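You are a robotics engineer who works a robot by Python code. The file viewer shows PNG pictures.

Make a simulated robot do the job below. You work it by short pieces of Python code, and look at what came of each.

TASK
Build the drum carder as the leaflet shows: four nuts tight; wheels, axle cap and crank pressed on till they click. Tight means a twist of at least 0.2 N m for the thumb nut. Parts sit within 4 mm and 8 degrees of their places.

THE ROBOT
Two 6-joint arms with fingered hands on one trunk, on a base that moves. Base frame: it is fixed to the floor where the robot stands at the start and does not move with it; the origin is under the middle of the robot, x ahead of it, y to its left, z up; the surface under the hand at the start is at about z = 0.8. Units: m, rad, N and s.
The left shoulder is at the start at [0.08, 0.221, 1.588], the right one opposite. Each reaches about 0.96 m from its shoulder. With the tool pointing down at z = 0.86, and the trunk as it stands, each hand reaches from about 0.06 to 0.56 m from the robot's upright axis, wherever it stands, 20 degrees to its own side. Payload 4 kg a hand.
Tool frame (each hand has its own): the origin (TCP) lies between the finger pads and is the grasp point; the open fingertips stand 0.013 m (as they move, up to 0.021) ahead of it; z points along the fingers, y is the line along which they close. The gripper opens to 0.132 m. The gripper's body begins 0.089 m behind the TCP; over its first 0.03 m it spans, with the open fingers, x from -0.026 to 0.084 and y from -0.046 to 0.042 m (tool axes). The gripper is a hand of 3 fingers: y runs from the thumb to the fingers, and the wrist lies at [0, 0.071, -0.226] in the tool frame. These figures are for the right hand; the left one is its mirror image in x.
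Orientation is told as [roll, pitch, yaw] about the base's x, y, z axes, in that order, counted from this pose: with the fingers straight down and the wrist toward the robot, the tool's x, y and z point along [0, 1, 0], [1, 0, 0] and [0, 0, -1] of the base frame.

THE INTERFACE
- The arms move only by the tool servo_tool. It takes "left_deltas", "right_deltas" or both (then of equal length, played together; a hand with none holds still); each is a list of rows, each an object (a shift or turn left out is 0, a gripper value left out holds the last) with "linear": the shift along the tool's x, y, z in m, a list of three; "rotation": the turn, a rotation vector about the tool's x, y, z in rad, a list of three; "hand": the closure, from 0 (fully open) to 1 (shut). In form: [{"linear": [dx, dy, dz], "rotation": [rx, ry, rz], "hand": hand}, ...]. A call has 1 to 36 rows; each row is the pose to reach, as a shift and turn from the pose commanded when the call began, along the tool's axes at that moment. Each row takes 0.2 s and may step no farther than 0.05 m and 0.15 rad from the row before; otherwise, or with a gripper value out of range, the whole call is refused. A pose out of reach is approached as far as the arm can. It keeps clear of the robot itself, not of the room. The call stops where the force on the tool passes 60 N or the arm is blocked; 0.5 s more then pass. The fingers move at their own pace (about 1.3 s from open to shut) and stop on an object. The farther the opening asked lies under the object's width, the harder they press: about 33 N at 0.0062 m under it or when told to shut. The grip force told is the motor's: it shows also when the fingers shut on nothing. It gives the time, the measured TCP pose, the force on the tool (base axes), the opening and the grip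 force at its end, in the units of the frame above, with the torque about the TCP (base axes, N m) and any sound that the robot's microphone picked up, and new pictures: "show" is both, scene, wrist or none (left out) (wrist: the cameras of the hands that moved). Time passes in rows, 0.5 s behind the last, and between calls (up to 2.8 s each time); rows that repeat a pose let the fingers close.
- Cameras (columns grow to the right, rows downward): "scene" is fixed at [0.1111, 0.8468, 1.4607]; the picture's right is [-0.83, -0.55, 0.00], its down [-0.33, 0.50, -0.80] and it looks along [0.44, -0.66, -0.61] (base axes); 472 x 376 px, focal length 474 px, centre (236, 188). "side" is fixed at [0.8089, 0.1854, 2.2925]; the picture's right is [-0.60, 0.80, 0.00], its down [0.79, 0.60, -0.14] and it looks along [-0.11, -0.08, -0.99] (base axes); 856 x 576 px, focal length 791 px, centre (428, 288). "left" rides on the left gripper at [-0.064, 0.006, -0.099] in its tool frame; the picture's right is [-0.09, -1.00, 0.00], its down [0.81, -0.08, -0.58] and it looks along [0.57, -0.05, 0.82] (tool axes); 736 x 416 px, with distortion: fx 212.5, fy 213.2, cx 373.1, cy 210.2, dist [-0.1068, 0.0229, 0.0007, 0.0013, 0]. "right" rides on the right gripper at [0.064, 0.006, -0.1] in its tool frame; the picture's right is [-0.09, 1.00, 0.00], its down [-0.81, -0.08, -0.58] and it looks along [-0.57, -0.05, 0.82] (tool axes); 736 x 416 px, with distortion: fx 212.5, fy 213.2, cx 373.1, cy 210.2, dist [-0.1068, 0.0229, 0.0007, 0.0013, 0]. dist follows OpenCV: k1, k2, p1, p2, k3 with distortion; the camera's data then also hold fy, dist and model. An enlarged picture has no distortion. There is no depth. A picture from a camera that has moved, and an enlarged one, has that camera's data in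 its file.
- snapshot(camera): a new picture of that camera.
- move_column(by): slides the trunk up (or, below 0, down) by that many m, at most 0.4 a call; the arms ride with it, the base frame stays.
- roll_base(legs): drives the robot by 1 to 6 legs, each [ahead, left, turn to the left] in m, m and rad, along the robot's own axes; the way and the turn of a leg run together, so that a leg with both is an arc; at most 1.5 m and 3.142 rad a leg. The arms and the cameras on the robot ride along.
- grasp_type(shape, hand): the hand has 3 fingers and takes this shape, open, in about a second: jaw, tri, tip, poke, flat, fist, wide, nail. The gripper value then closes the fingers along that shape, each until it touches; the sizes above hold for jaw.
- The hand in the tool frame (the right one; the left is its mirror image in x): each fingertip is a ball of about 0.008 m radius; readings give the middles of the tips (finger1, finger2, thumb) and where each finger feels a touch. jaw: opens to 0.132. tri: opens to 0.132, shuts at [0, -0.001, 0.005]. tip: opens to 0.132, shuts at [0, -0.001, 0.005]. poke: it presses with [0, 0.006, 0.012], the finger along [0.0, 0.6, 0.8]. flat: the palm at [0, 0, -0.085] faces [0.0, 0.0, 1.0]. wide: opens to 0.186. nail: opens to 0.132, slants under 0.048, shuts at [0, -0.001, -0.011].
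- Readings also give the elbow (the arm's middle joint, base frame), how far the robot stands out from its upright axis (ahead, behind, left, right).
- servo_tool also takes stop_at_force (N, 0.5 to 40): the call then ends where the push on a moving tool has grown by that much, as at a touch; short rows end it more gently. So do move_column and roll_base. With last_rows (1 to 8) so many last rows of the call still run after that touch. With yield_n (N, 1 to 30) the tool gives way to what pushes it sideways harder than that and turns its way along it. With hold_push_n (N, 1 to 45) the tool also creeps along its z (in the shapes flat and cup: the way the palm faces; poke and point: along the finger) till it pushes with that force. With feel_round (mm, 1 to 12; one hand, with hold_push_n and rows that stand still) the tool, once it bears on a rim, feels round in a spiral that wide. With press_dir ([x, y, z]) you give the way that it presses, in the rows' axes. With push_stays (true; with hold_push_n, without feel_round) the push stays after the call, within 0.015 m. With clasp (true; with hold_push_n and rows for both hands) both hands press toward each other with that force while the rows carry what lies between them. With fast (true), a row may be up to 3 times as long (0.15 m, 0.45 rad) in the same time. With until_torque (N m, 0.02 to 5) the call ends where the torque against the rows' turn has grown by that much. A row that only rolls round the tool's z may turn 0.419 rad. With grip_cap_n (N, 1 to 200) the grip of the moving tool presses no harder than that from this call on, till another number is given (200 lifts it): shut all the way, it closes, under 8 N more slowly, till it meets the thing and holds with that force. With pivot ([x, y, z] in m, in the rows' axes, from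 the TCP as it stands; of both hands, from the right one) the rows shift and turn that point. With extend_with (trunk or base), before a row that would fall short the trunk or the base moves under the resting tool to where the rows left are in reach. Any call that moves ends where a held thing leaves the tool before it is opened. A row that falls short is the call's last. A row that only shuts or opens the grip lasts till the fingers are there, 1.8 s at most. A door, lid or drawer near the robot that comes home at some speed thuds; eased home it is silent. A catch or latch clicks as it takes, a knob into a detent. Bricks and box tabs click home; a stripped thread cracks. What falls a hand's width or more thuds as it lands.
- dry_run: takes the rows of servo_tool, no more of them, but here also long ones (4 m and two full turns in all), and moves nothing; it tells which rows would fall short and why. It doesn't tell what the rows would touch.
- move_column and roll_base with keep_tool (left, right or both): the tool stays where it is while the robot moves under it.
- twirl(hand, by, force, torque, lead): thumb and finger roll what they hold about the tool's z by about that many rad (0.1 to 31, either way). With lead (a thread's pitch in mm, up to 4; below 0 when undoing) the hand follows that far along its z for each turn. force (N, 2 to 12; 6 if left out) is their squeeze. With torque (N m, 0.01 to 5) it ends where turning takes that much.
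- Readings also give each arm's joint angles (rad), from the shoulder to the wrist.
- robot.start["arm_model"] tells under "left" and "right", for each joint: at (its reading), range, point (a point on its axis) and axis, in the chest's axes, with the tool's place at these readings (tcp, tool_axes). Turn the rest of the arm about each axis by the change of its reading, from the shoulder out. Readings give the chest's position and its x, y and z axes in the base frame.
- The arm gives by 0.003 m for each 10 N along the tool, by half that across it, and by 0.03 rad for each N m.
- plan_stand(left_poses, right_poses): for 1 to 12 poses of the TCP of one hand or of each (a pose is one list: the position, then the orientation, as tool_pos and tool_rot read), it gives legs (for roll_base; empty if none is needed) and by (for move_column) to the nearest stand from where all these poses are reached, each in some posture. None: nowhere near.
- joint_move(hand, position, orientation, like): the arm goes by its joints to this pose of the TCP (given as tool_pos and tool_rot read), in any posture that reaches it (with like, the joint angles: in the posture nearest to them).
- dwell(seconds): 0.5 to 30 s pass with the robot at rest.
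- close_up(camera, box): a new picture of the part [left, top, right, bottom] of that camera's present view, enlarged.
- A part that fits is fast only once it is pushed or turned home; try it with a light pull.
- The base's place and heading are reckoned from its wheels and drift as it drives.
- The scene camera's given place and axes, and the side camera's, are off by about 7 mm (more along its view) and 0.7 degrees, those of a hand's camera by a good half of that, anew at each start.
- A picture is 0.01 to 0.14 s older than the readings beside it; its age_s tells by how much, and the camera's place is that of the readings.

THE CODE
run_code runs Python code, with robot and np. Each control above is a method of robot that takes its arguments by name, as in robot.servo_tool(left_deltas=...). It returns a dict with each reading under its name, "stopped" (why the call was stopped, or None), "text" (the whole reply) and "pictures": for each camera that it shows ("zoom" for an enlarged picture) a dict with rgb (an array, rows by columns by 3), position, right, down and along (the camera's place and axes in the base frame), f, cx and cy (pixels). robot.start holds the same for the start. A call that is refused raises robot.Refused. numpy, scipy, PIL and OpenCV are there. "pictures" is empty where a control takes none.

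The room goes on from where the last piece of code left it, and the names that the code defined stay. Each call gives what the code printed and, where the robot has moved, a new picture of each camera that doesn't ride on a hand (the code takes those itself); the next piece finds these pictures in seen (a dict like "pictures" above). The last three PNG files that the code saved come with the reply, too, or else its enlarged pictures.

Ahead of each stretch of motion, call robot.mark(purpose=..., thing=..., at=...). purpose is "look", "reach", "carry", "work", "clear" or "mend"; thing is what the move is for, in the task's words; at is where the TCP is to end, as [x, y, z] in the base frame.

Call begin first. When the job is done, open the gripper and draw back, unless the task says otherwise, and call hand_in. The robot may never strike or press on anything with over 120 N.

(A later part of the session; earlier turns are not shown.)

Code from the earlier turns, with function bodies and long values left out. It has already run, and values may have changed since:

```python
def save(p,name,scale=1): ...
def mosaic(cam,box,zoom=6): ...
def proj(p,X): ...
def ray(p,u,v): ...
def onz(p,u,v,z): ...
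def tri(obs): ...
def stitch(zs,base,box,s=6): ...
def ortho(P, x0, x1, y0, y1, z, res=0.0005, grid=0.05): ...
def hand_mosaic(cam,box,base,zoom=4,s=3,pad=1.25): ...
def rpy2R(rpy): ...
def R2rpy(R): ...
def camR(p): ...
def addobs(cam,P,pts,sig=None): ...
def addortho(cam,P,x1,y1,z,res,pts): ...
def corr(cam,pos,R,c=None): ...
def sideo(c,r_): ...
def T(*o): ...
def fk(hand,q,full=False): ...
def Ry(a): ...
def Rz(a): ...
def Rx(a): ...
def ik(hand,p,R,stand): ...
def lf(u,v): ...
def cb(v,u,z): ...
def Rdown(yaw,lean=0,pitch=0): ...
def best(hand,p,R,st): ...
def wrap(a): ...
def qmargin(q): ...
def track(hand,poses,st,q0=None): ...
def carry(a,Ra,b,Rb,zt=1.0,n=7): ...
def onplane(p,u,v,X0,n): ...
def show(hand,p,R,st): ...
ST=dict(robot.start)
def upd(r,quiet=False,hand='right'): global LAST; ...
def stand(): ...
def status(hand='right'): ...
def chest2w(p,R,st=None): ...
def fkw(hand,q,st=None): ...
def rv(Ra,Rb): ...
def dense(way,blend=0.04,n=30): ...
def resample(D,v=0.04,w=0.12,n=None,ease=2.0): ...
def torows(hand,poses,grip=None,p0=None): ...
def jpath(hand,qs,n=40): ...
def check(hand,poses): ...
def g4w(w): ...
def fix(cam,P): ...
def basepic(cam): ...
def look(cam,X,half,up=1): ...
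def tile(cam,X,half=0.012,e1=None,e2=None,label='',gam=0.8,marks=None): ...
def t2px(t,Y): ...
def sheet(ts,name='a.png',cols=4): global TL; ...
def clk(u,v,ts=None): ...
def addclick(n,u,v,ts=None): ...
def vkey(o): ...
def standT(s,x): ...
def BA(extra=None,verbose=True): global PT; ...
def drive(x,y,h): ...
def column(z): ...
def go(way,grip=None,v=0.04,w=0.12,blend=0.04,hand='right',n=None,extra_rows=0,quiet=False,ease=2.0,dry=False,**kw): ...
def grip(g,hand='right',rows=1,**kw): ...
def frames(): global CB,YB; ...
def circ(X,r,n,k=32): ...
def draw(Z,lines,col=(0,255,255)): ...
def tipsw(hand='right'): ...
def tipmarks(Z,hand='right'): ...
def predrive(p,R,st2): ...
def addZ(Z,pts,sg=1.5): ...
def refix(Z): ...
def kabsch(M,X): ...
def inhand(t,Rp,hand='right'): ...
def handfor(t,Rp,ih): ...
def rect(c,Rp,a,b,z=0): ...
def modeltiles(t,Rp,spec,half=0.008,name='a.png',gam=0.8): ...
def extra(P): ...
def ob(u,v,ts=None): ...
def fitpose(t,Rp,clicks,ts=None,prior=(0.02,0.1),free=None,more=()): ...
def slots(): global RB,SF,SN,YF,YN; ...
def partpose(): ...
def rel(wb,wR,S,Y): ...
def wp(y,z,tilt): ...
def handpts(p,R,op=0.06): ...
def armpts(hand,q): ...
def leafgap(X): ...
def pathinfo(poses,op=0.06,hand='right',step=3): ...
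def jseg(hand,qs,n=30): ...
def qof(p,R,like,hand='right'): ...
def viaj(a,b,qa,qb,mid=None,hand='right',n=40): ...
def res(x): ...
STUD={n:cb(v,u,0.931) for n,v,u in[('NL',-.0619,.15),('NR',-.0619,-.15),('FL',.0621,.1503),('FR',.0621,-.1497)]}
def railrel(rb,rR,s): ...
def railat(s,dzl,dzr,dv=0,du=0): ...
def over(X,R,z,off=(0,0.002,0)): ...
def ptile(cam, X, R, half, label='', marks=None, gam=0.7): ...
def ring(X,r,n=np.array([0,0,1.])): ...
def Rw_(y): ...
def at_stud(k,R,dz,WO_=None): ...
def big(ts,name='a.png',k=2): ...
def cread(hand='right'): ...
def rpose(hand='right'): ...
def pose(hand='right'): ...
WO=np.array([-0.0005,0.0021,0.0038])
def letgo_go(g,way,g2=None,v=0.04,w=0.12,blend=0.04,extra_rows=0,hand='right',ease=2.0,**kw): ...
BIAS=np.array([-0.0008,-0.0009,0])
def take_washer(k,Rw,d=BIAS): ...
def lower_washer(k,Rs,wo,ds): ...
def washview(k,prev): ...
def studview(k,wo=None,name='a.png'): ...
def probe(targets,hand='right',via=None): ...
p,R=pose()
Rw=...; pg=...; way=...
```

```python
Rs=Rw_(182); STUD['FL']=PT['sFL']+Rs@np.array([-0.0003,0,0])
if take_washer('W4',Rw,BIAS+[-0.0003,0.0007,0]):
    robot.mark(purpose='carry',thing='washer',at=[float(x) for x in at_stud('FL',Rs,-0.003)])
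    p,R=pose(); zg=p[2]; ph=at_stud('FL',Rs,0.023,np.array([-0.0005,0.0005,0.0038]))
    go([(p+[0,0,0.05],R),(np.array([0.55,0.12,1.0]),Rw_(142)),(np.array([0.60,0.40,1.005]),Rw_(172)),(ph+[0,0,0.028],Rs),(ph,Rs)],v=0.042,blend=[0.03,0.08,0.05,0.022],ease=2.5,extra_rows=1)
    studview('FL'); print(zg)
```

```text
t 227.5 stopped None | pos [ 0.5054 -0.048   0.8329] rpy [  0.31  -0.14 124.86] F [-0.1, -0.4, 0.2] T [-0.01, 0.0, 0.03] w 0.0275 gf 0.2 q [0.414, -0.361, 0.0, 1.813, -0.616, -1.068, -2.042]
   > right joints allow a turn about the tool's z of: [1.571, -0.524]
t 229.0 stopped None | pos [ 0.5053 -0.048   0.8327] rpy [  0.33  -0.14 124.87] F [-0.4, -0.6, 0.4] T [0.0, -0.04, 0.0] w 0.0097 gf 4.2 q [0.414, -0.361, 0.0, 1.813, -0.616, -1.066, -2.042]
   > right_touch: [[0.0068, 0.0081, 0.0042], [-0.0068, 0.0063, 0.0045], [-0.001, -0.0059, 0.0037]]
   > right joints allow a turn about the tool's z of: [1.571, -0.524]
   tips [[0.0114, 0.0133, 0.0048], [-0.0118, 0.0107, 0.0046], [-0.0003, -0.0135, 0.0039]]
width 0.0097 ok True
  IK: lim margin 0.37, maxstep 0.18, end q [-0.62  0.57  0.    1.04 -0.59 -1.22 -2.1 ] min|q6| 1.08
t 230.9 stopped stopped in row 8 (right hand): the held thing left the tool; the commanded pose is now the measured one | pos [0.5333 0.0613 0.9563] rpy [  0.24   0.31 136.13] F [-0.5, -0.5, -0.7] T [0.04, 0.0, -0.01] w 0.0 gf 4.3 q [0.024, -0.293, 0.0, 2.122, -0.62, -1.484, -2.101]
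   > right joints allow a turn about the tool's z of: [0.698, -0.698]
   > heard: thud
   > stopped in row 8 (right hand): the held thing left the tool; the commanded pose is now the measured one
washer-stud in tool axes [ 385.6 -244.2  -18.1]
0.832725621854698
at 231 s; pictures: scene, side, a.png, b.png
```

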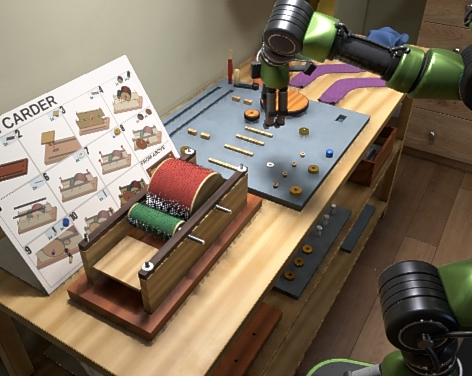

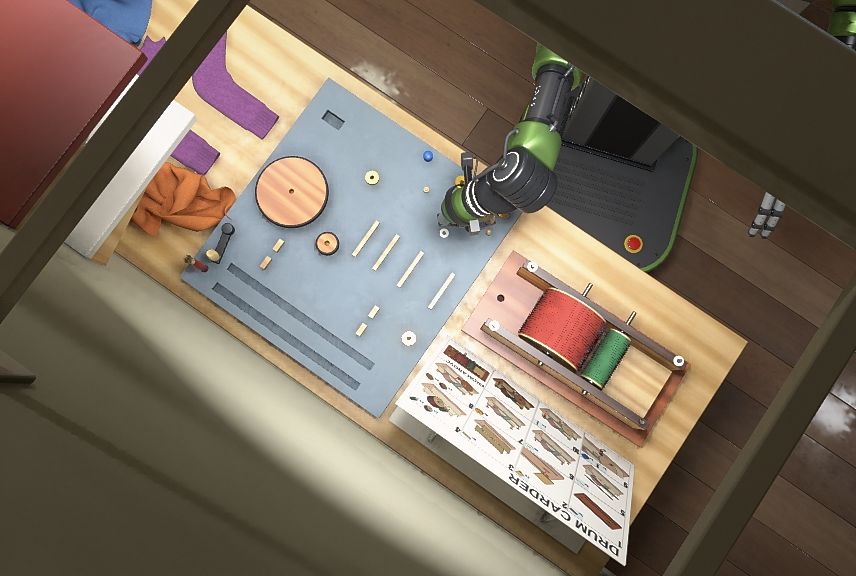

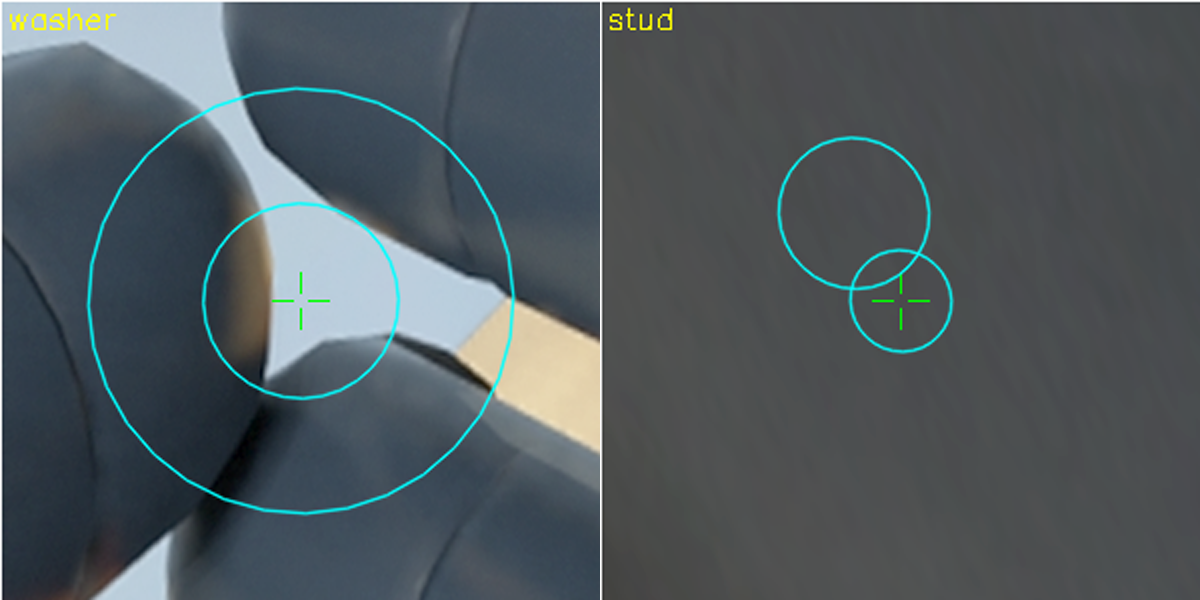

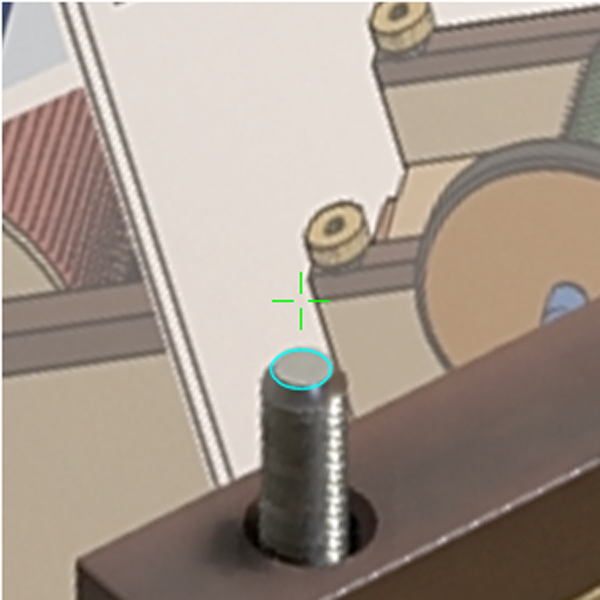

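```python
Zs=fix('side',seen['side']); X=onz(Zs,444,233,0.8197); print(X)
p,R=pose()
t1=tile('side',X,0.03,label='side'); t2=tile('scene',X,0.03,label='scene'); t3=tile('right',X,0.03,label='right'); t4=tile('scene',X,0.03,e1='v')
sheet([t1,t2,t3,t4])
save(basepic('right')['rgb'],'b.png')
```

```text
[0.54895683 0.03103159 0.8197    ]
at 231 s; pictures: a.png, b.png
```

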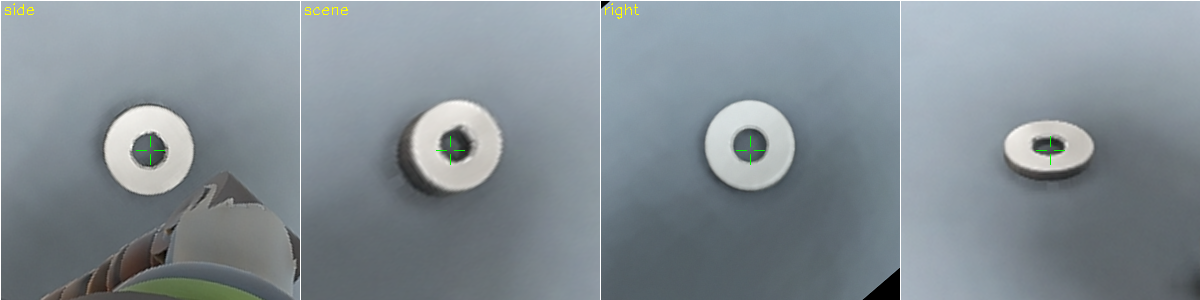

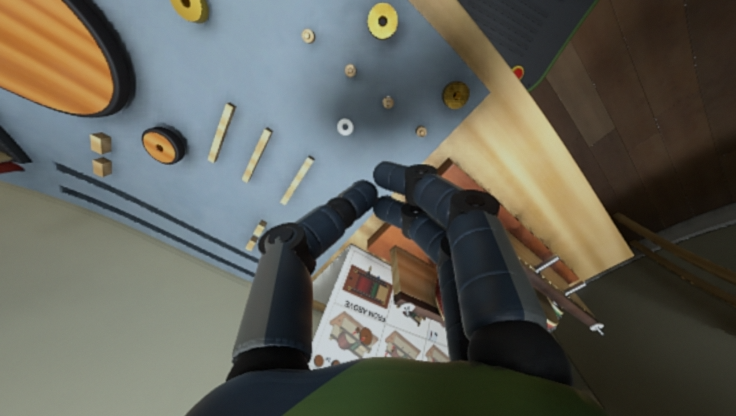

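```python
XW,e=tri([ob(149,149),ob(456,144),ob(750,144)]); print(XW,e)
Rw=Rw_(140)
robot.mark(purpose='mend',thing='washer',at=[float(XW[0]),float(XW[1]),0.825])
upd(robot.grasp_type(shape='nail',hand='right'))
p,R=pose()
ph=np.array([XW[0],XW[1],0.85])
go([(np.array([XW[0],XW[1],0.90]),Rw),(ph,Rw)],grip=g4w(0.028),v=0.025,blend=0.03,extra_rows=1)
print(ST['right_fingertips'])
p,R=pose()
Z=look('right',XW+[0,0,0.01],0.04); save(Z['rgb'],'a.png')
Zs=look('scene',XW+[0,0,0.02],0.05,up=2); save(Zs['rgb'],'b.png')
```

```text
[0.5495444  0.0311632  0.82082671] [0.0002658426846798971, 0.00013513609951215435, 0.0003590391566824131]
t 231.8 stopped None | pos [0.5328 0.0591 0.9543] rpy [  0.26   0.5  135.86] F [-0.4, 0.4, 0.2] T [-0.01, 0.0, 0.01] w 0.1308 gf 0.1 q [0.03, -0.297, 0.0, 2.121, -0.621, -1.477, -2.098]
  IK: lim margin 0.46, maxstep 0.08, end q [ 0.18 -0.29  0.    1.8  -0.59 -1.11 -2.1 ] min|q6| 1.11
t 234.1 stopped None | pos [0.5489 0.0302 0.8493] rpy [-1.0000e-01 -2.4000e-01  1.3987e+02] F [0.3, 0.3, 0.1] T [0.0, -0.01, -0.01] w 0.0277 gf 0.0 q [0.168, -0.279, 0.0, 1.805, -0.585, -1.114, -2.1]
   > right joints allow a turn about the tool's z of: [1.396, -0.524]
[[0.0124, 0.0214, -0.011], [-0.0117, 0.0223, -0.0117], [0.0001, -0.0227, -0.0118]]
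at 234 s; pictures: scene, side, a.png, b.png
```

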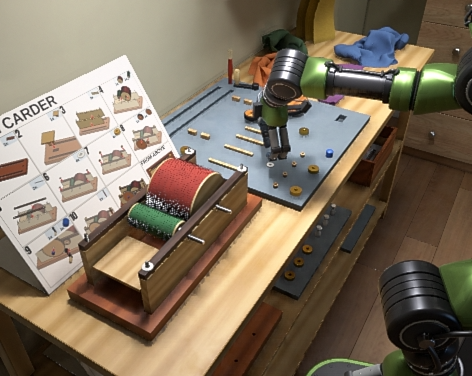

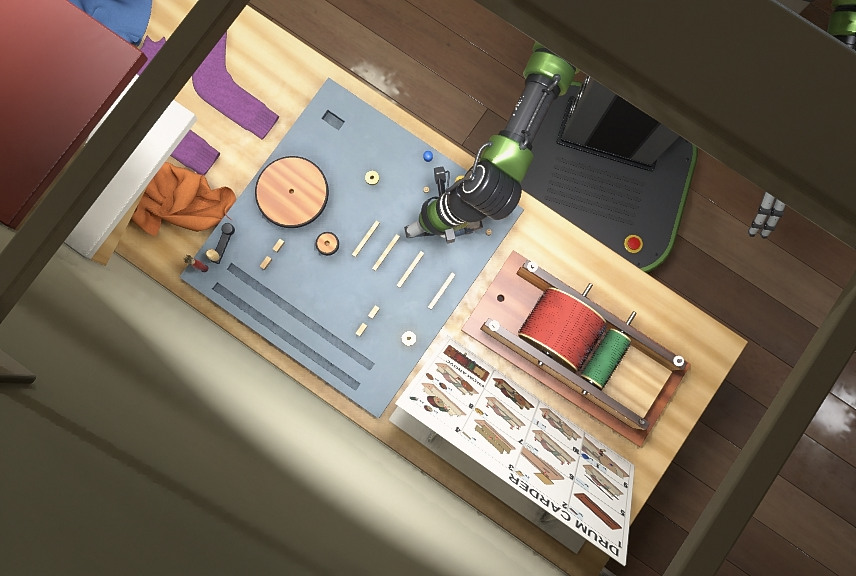

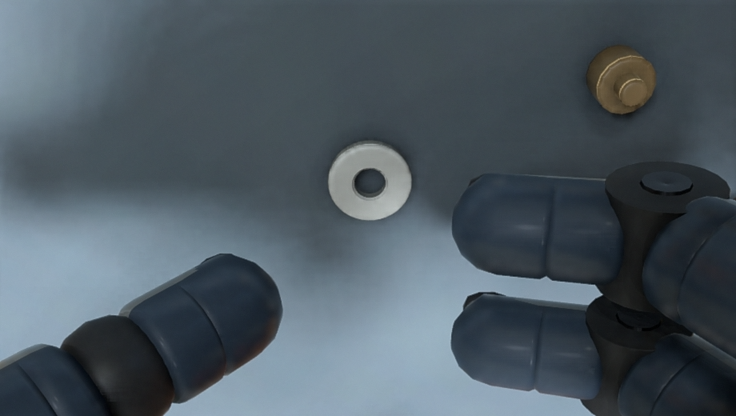

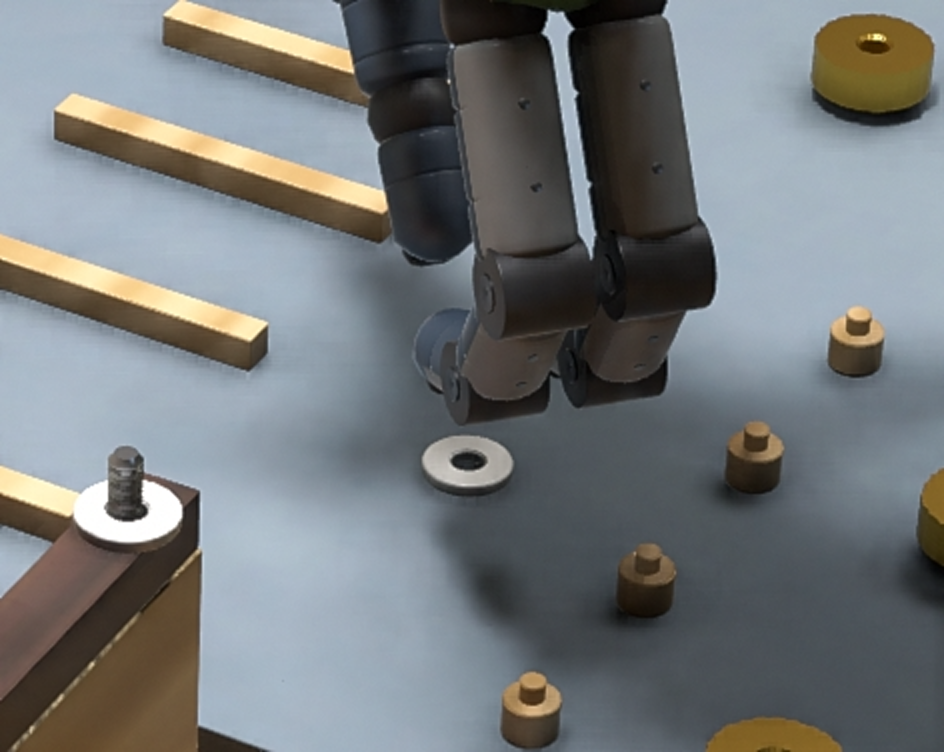

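```python
p,R=pose()
t=ptile('right',XW,R,0.02,'w',marks=[ring(XW,0.0085)]); big([t],'c.png')
Rw=Rw_(122)
pg=XW-Rw@np.array([0,0.0015,0]); pg[2]=0.822
go([(pg+[0,0,0.012],Rw),(pg,Rw)],v=0.012,w=0.1,blend=0.008,ease=1.5)
upd(robot.servo_tool(right_deltas=[{}]*3,hold_push_n=3))
print(ST['right_fingertips'])
p,R=pose()
Z=look('right',XW,0.035); save(Z['rgb'],'a.png')
Zs=look('scene',XW+[0,0,0.01],0.05,up=2); save(Zs['rgb'],'b.png')
print(R.T@(XW-p))
```

```text
t 235.7 stopped None | pos [0.5516 0.0306 0.8234] rpy [-7.0000e-02  5.0000e-02  1.2221e+02] F [-0.4, -0.4, 0.2] T [0.02, 0.0, 0.01] w 0.0279 gf 0.1 q [0.129, -0.216, 0.0, 1.669, -0.691, -1.265, -1.754]
   > right joints allow a turn about the tool's z of: [1.222, -0.873]
t 236.8 stopped None | pos [0.5501 0.0307 0.8198] rpy [ 2.0000e-02 -5.0000e-02  1.2231e+02] F [-0.6, -0.4, -1.2] T [-0.06, -0.01, -0.03] w 0.0279 gf 0.1 q [0.127, -0.215, 0.0, 1.658, -0.693, -1.257, -1.747]
   > right joints allow a turn about the tool's z of: [1.396, -0.873]
[[0.0124, 0.0214, -0.011], [-0.0117, 0.0223, -0.0117], [0.0001, -0.0227, -0.0118]]
[ 0.00019993  0.00070504 -0.0010521 ]
at 237 s; pictures: scene, side, c.png, a.png, b.png
```

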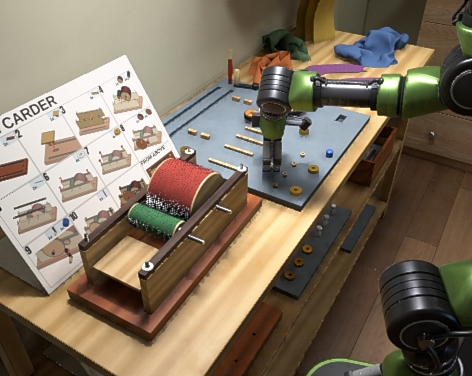

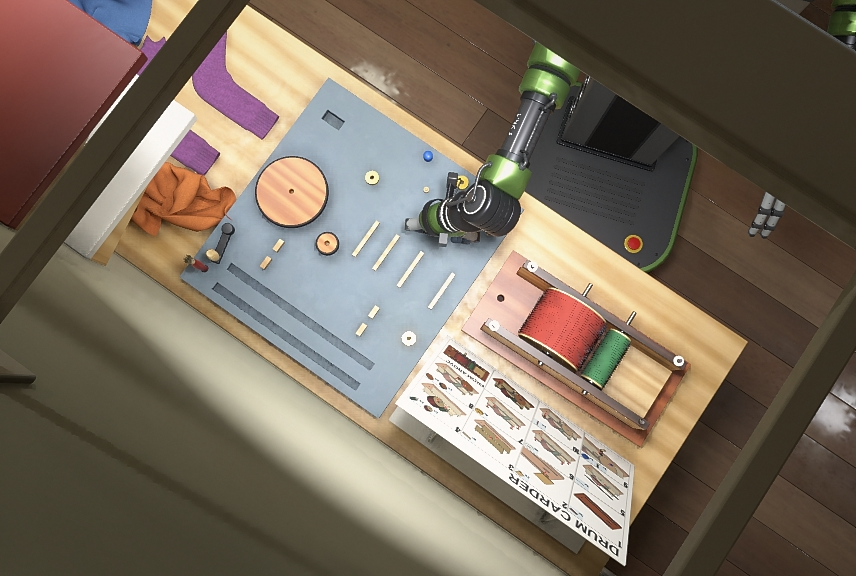

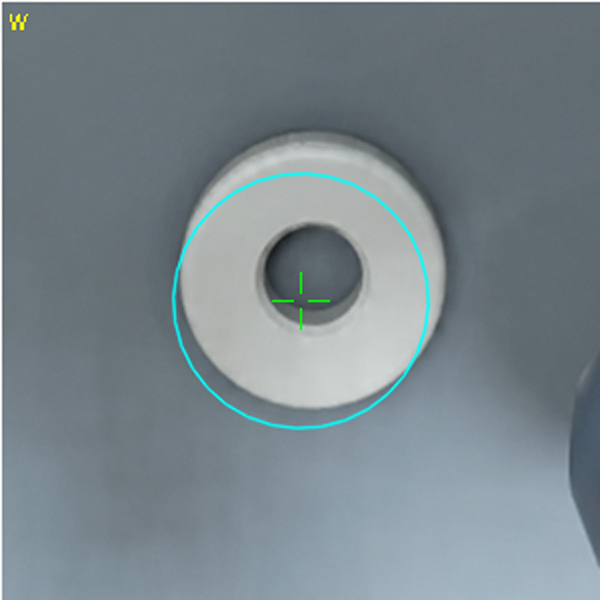

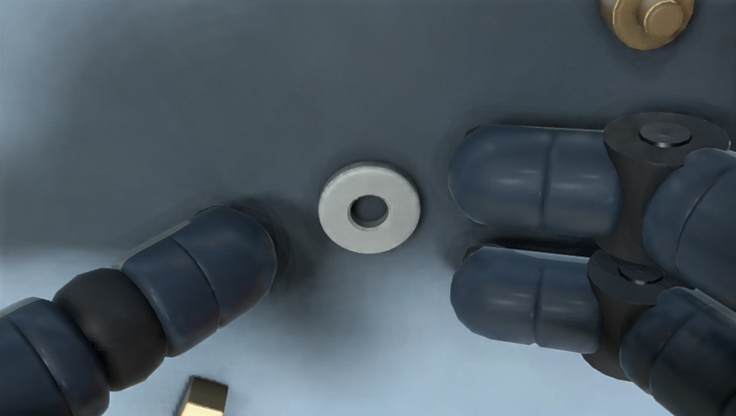

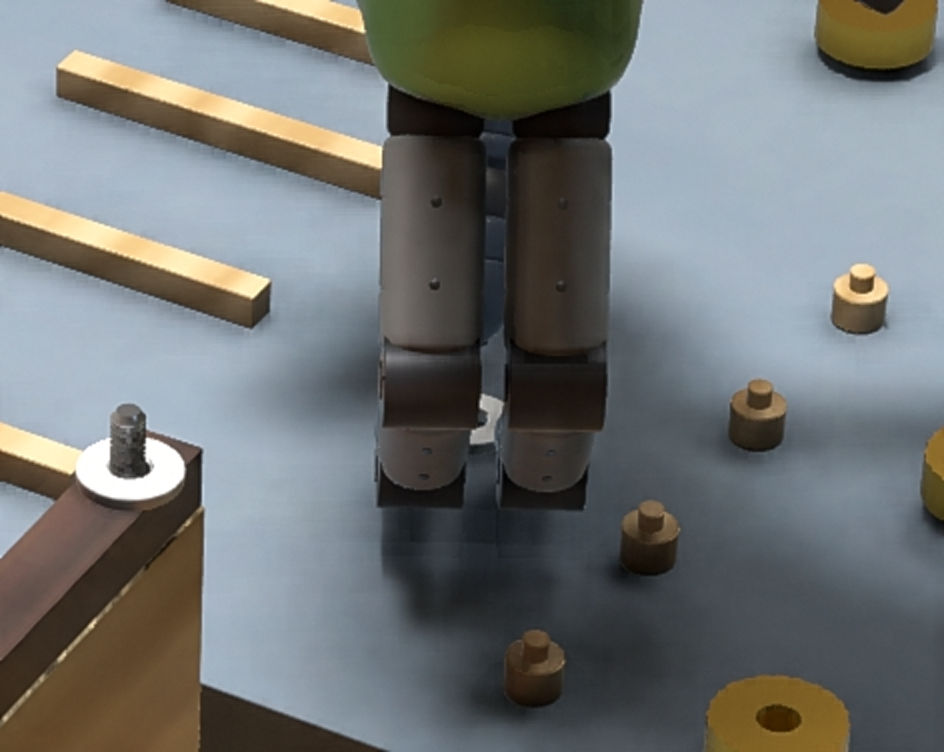

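```python
upd(robot.servo_tool(right_deltas=[{}]*5,hold_push_n=3))
if 'right_touch' in LAST['text']:
    upd(robot.servo_tool(right_deltas=[{'hand':1.0}]*3,hold_push_n=3,grip_cap_n=5))
print(ST['right_fingertips'])
p,R=pose()
Z=look('right',XW,0.03); save(Z['rgb'],'a.png')
Zs=look('scene',XW+[0,0,0.01],0.04,up=2); save(Zs['rgb'],'b.png')
print(R.T@(XW-p))
```

```text
t 238.1 stopped None | pos [0.5502 0.0298 0.816 ] rpy [ -0.19   0.24 122.26] F [-0.1, -1.0, 3.8] T [-0.08, -0.02, 0.02] w 0.0285 gf 0.0 q [0.126, -0.211, 0.0, 1.642, -0.698, -1.248, -1.737]
   > right_touch: [-, -, [0.0011, -0.0217, -0.0014]]
   > right joints allow a turn about the tool's z of: [1.396, -0.873]
t 239.9 stopped None | pos [0.5504 0.03   0.8159] rpy [-1.5000e-01  1.2000e-01  1.2228e+02] F [0.4, -0.6, 1.9] T [-0.02, -0.02, -0.01] w 0.005 gf 4.6 q [0.127, -0.211, 0.0, 1.642, -0.696, -1.248, -1.738]
   > right_touch: [[0.0072, 0.0041, -0.0035], [-0.0073, 0.004, -0.0027], [-0.0017, -0.0088, -0.0046]]
   > right joints allow a turn about the tool's z of: [1.396, -0.873]
[[0.0116, 0.0101, -0.0116], [-0.0125, 0.0102, -0.0101], [0.0, -0.0121, -0.0131]]
[ 0.00012801  0.00140412 -0.00495216]
at 240 s; pictures: scene, side, a.png, b.png
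```

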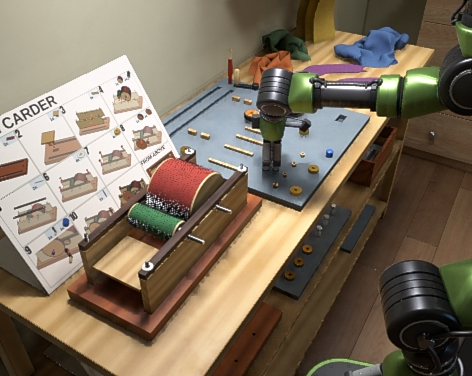

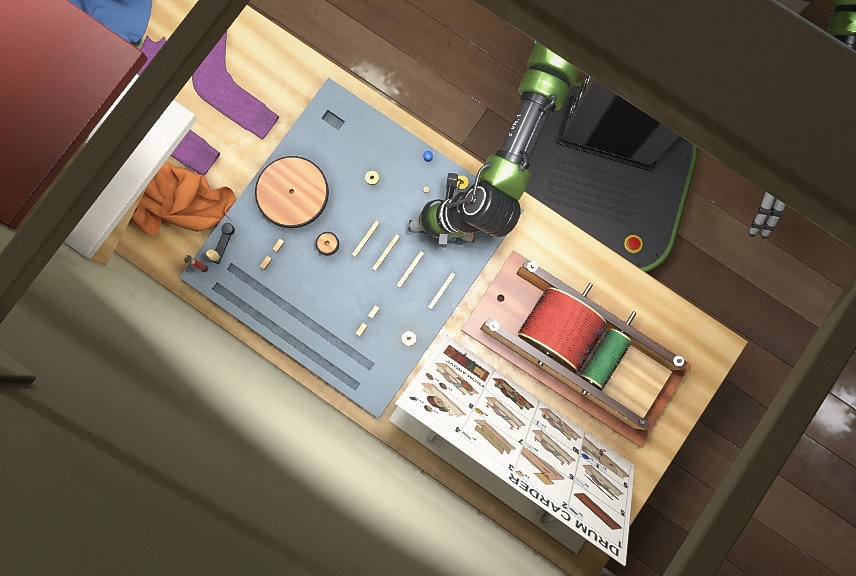

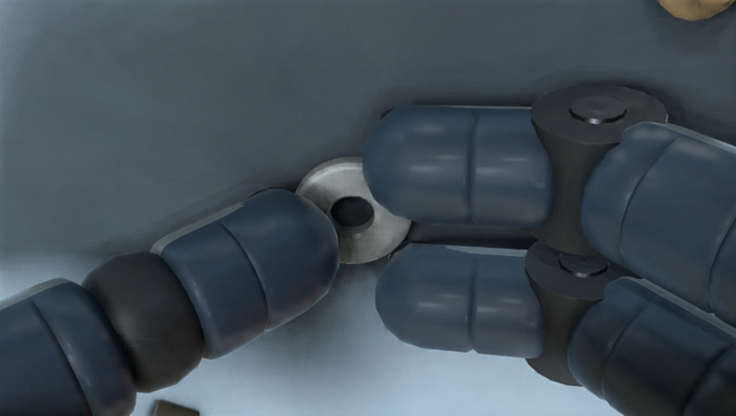

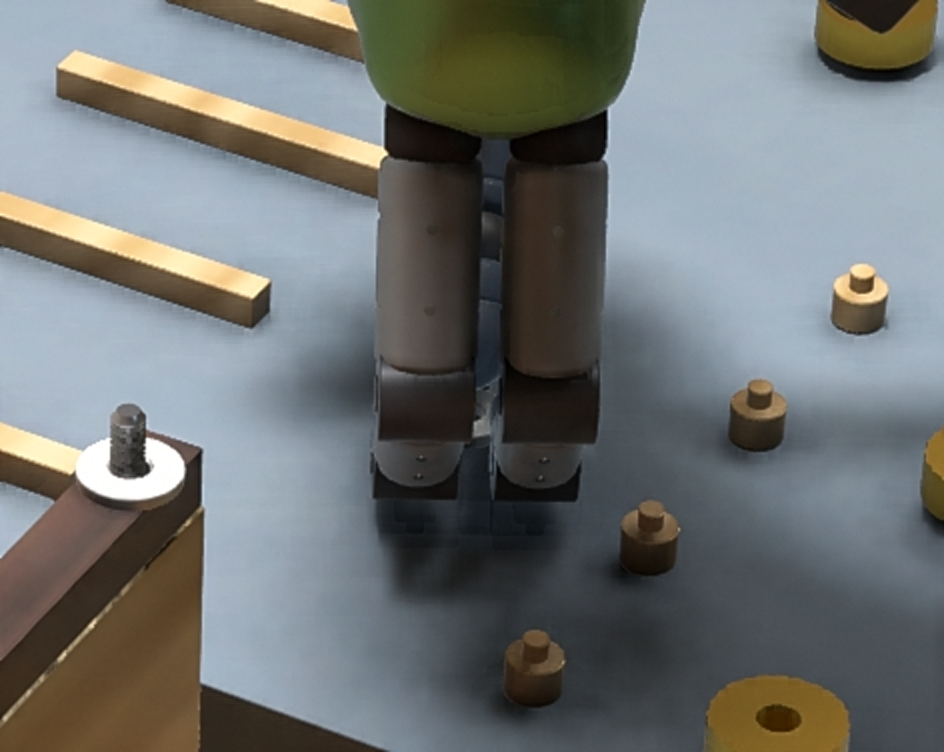

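```python
p,R=pose()
go([(p+[0,0,0.024],R)],n=4,ease=1)
print(ST['right_fingertips'])
wo=np.array([0.0,-0.001,-0.0045])
p,R=pose(); X=p+R@wo
t1=ptile('right',X,R,0.014,'washer',marks=[ring(X,0.0085,R[:,2]),ring(X,0.0039,R[:,2])])
t2=tile('scene',X,0.025,e1='v'); big([t1,t2])
```

```text
t 241.3 stopped None | pos [0.5506 0.0299 0.8387] rpy [-1.4000e-01  2.0000e-02  1.2224e+02] F [-0.8, 0.3, -0.2] T [-0.01, 0.03, -0.02] w 0.005 gf 5.3 q [0.127, -0.225, 0.0, 1.724, -0.682, -1.3, -1.784]
   > right_touch: [[0.0073, 0.0036, -0.003], [-0.007, 0.004, -0.0027], [-0.0023, -0.0091, -0.0034]]
   > right joints allow a turn about the tool's z of: [1.222, -0.873]
[[0.0116, 0.0101, -0.0116], [-0.0127, 0.0098, -0.0111], [0.0, -0.0121, -0.0131]]
at 241 s; pictures: scene, side, a.png
```

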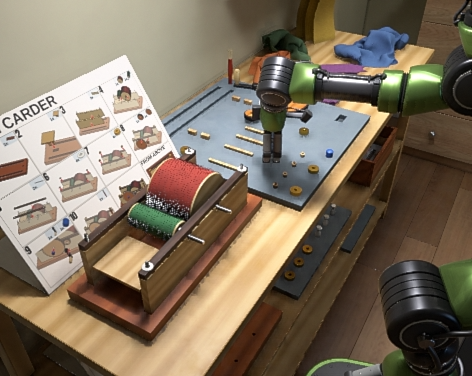

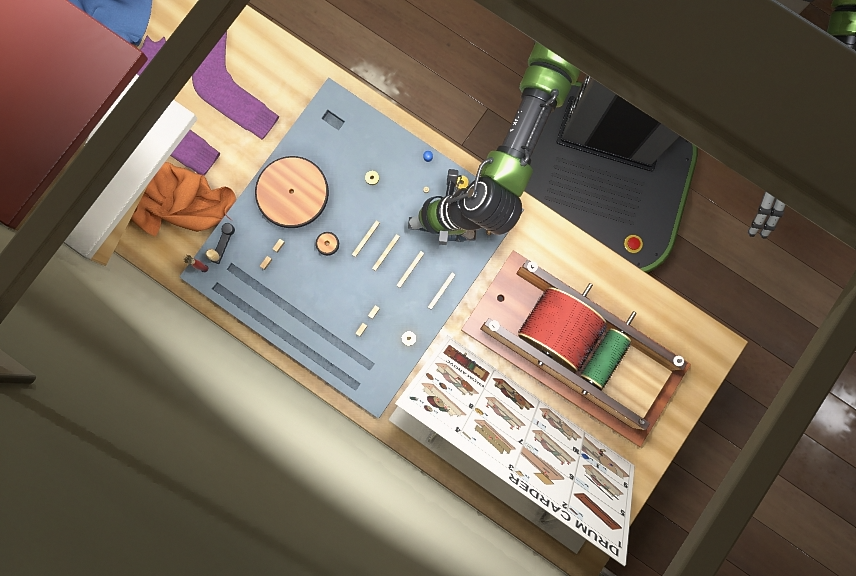

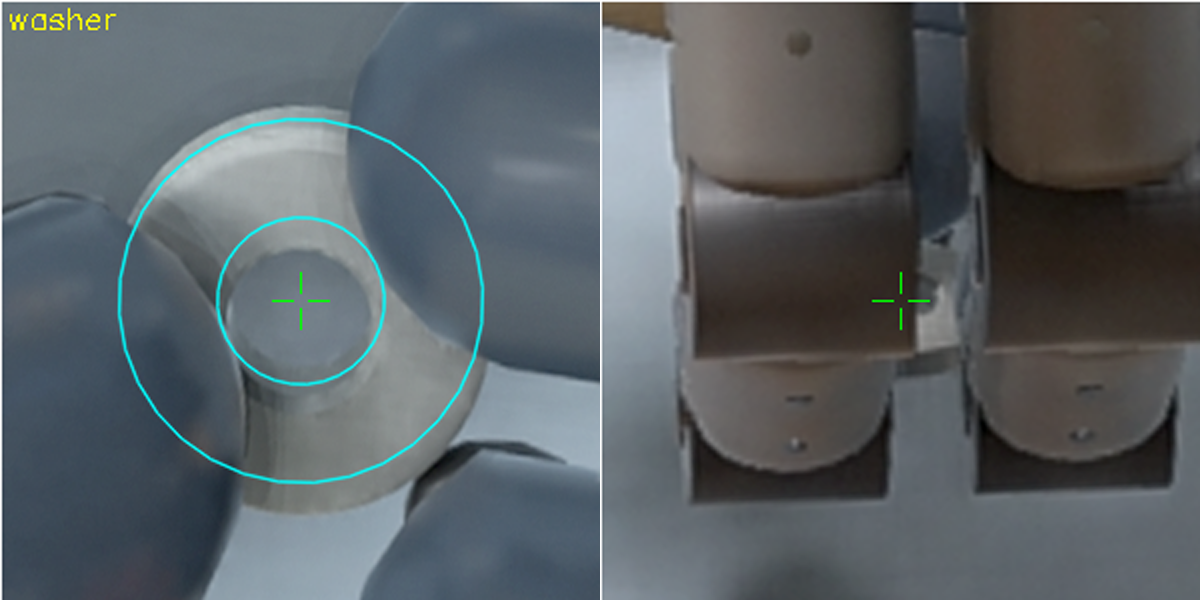

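```python
wo=np.array([-0.0009,-0.001,-0.0053])
robot.mark(purpose='carry',thing='washer',at=[float(x) for x in at_stud('FL',Rs,-0.008,wo)])
p,R=pose(); ph=at_stud('FL',Rs,0.024,wo)
go([(p+[0,0,0.05],R),(np.array([0.565,0.15,0.99]),Rw_(140)),(np.array([0.60,0.40,0.995]),Rw_(172)),(ph+[0,0,0.028],Rs),(ph,Rs)],v=0.032,blend=[0.04,0.08,0.05,0.022],ease=3.5,extra_rows=1)
studview('FL',wo)
```

```text
IK: lim margin 0.36, maxstep 0.14, end q [-0.62  0.57  0.    1.02 -0.59 -1.2  -2.09] min|q6| 1.20
t 247.0 stopped None | pos [0.6244 0.5093 0.948 ] rpy [ 4.8000e-01 -1.0000e-02 -1.7839e+02] F [-0.8, -0.3, -0.1] T [-0.03, -0.02, -0.02] w 0.005 gf 5.0 q [-0.625, 0.588, 0.0, 0.991, -0.6, -1.199, -2.077]
   > right_touch: [[0.0069, 0.0041, -0.003], [-0.0069, 0.0037, -0.0028], [-0.0018, -0.0094, -0.0031]]
   > right joints allow a turn about the tool's z of: [0.873, -0.698]
washer-stud in tool axes [  0.2  -2.  -21.9]
at 247 s; pictures: scene, side, a.png, b.png
```

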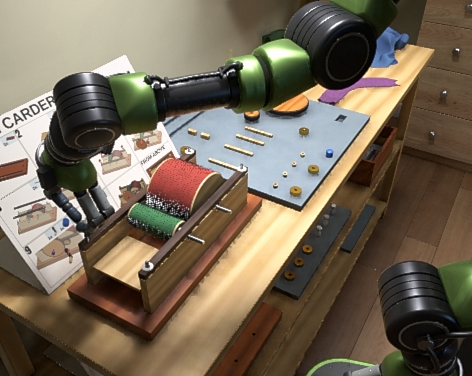

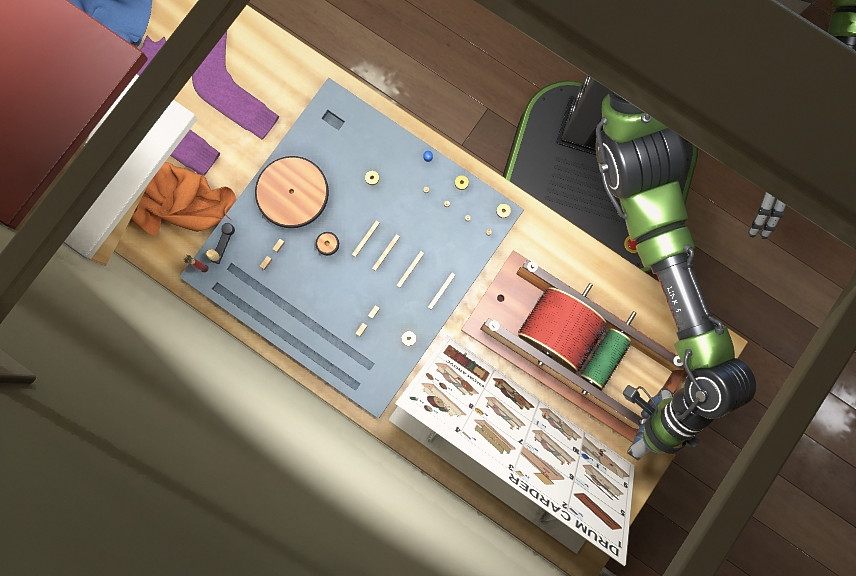

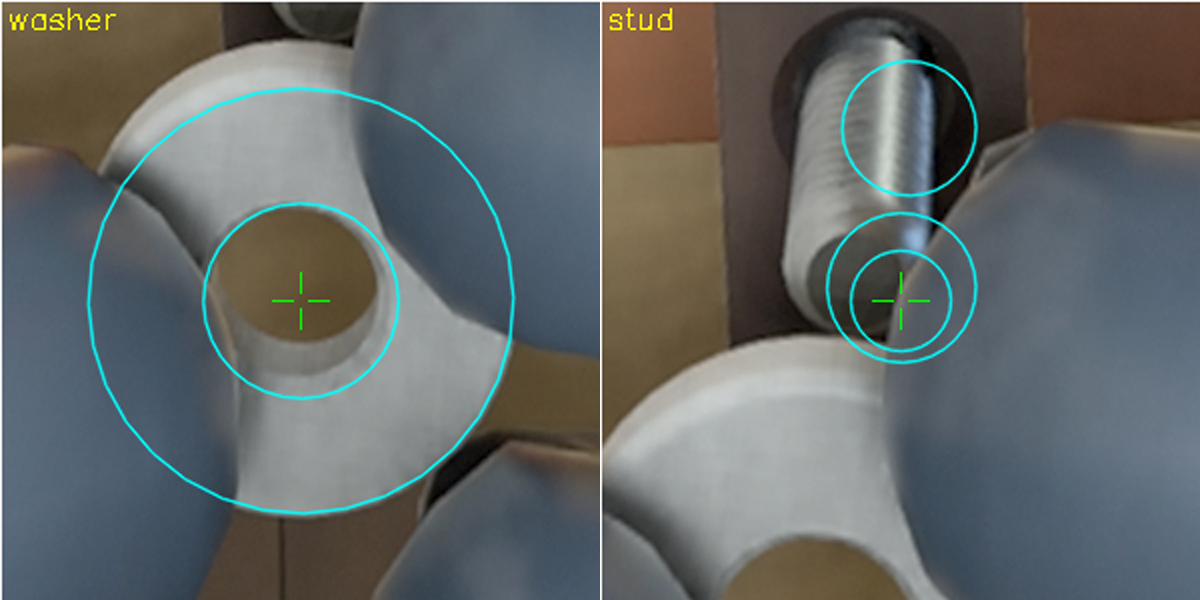

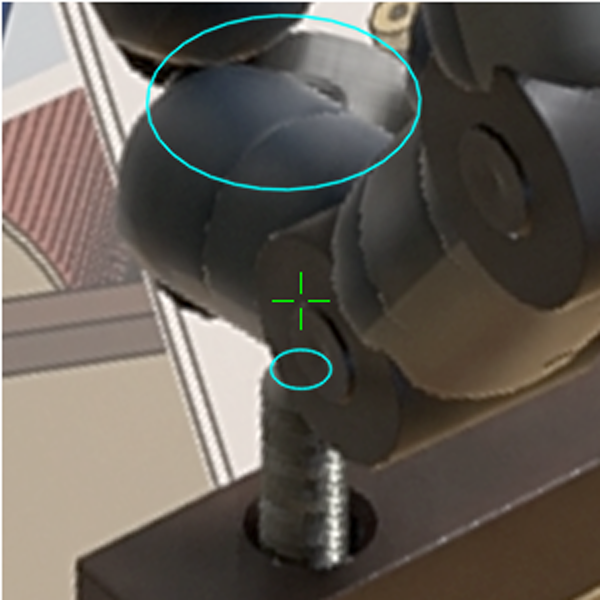

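```python
def lower_washer(k,Rs,wo,ds,zend=0.9325):
    p,R=pose(); S_=STUD[k]+R@np.array([ds[0],ds[1],0])
    a=S_+[0,0,0.009]-Rs@wo; b=a.copy(); b[2]=zend
    go([(a,Rs),(b,Rs)],v=0.005,blend=0.003,ease=1,stop_at_force=1.5)
    p,R=pose(); print('cpose',p,'target',b)
    X=p+R@wo
    t1=ptile('right',X,R,0.014,'washer',marks=[ring(X,0.0085,R[:,2])])
    t2=tile('scene',STUD[k],0.025,e1='v'); big([t1,t2])
p,R=pose()
lower_washer('FL',R,wo+[0.0001,-0.0001,0],(0.0008,-0.0017),zend=0.921)
```

```text
IK: lim margin 0.82, maxstep 0.02, end q [-0.62  0.59  0.    0.89 -0.62 -1.12 -2.02] min|q6| 1.12
t 248.8 stopped None | pos [0.6226 0.508  0.9211] rpy [ 5.5000e-01 -1.4000e-01 -1.7837e+02] F [-0.7, 0.9, -0.9] T [0.02, 0.02, -0.01] w 0.005 gf 5.5 q [-0.625, 0.602, 0.0, 0.888, -0.623, -1.127, -2.023]
   > right_touch: [[0.0075, 0.004, -0.003], [-0.0063, 0.0036, -0.0032], [-0.0016, -0.0095, -0.0033]]
   > right joints allow a turn about the tool's z of: [0.698, -0.698]
cpose [0.62263437 0.50795587 0.92108305] target [0.62399407 0.50856462 0.921     ]
at 249 s; pictures: scene, side, a.png
```

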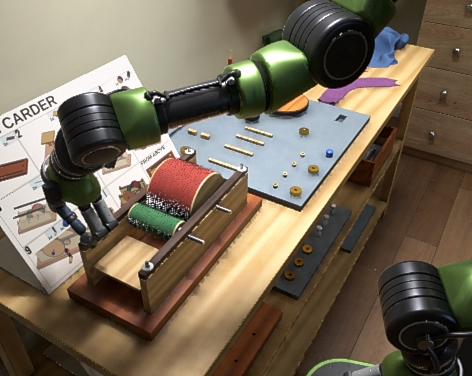

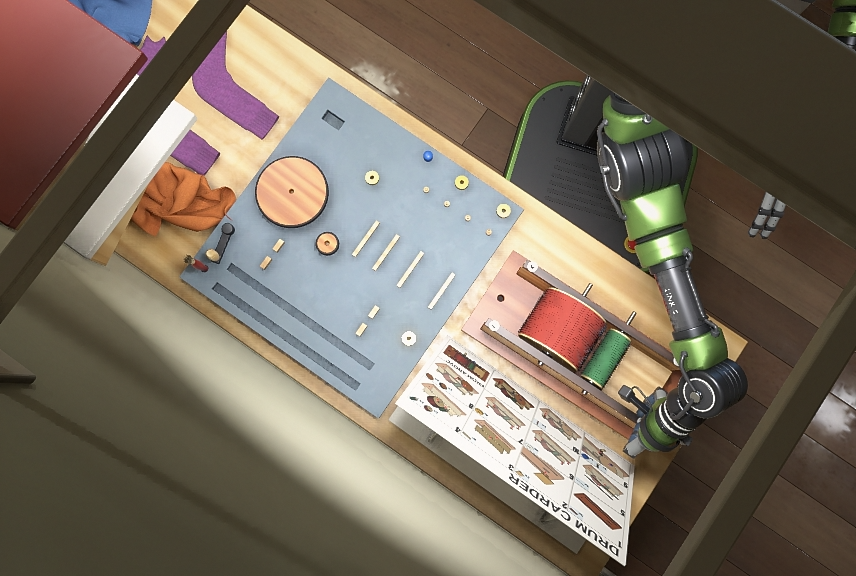

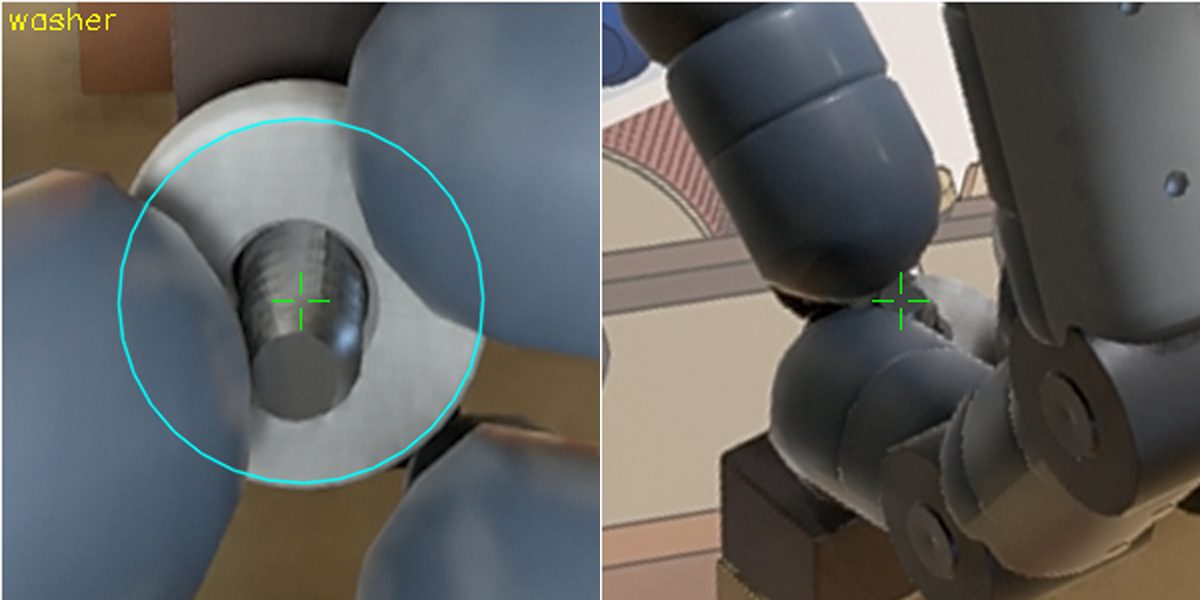

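```python
p,R=pose()
robot.mark(purpose='clear',thing='washer',at=[float(p[0]),float(p[1]),0.96])
grip(g4w(0.03))
Rn=Rw_(150); NO=np.array([-0.0005,0.0015,0])
pg=PT['nutD']-Rn@NO; pg[2]=0.8325
robot.mark(purpose='reach',thing='thumb nut',at=[float(x) for x in pg])
go([(p+[0,0,0.05],R),(np.array([0.57,0.38,0.995]),Rw_(172)),(np.array([0.47,0.14,0.985]),Rw_(153)),(pg+[0,0,0.06],Rn)],v=0.045,blend=[0.03,0.05,0.06],ease=2.5)
upd(robot.grasp_type(shape='tip',hand='right'))
ts=[tile('scene',STUD[k]-[0,0,0.01],0.02,e1='v',label=k) for k in('FL','NL')]+[tile('scene',PT[k]-[0,0,0.005],0.02,e1='v',label=k) for k in('nutB','nutA')]
p,R=pose()
ts+=[ptile('right',PT['nutD'],R,0.02,'D',marks=[ring(PT['nutD'],0.013)]),tile('right',PT['nutD']-[0,0,0.005],0.02,e1='v'),tile('right',PT['nutC']-[0,0,0.005],0.02,e1='v'),tile('right',PT['nutA']-[0,0,0.005],0.02,e1='v')]
sheet(ts);
```

```text
t 250.0 stopped None | pos [0.6227 0.5081 0.9211] rpy [ 5.0000e-01 -1.2000e-01 -1.7839e+02] F [0.1, 0.0, -0.2] T [-0.02, 0.0, -0.01] w 0.0288 gf 0.1 q [-0.625, 0.602, 0.0, 0.888, -0.621, -1.126, -2.023]
   > right joints allow a turn about the tool's z of: [0.698, -0.698]
   tips [[0.0123, 0.0239, -0.0105], [-0.0121, 0.0234, -0.0114], [-0.0002, -0.0239, -0.0112]]
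  IK: lim margin 0.34, maxstep 0.23, end q [-0.21 -0.52  0.    2.08 -0.64 -1.27 -1.95] min|q6| 1.15
t 254.4 stopped None | pos [0.4504 0.0939 0.8899] rpy [-4.0000e-02 -2.8000e-01  1.5046e+02] F [0.3, 0.1, 0.0] T [-0.01, -0.03, 0.02] w 0.0289 gf 0.0 q [-0.215, -0.506, 0.0, 2.077, -0.634, -1.267, -1.955]
   > right joints allow a turn about the tool's z of: [1.047, -0.698]
t 255.3 stopped None | pos [0.4505 0.0939 0.8899] rpy [-5.0000e-02 -2.8000e-01  1.5046e+02] F [0.4, -0.6, 0.5] T [0.02, -0.04, -0.02] w 0.1296 gf 0.1 q [-0.215, -0.506, 0.0, 2.077, -0.634, -1.267, -1.955]
at 255 s; pictures: scene, side, a.png
```

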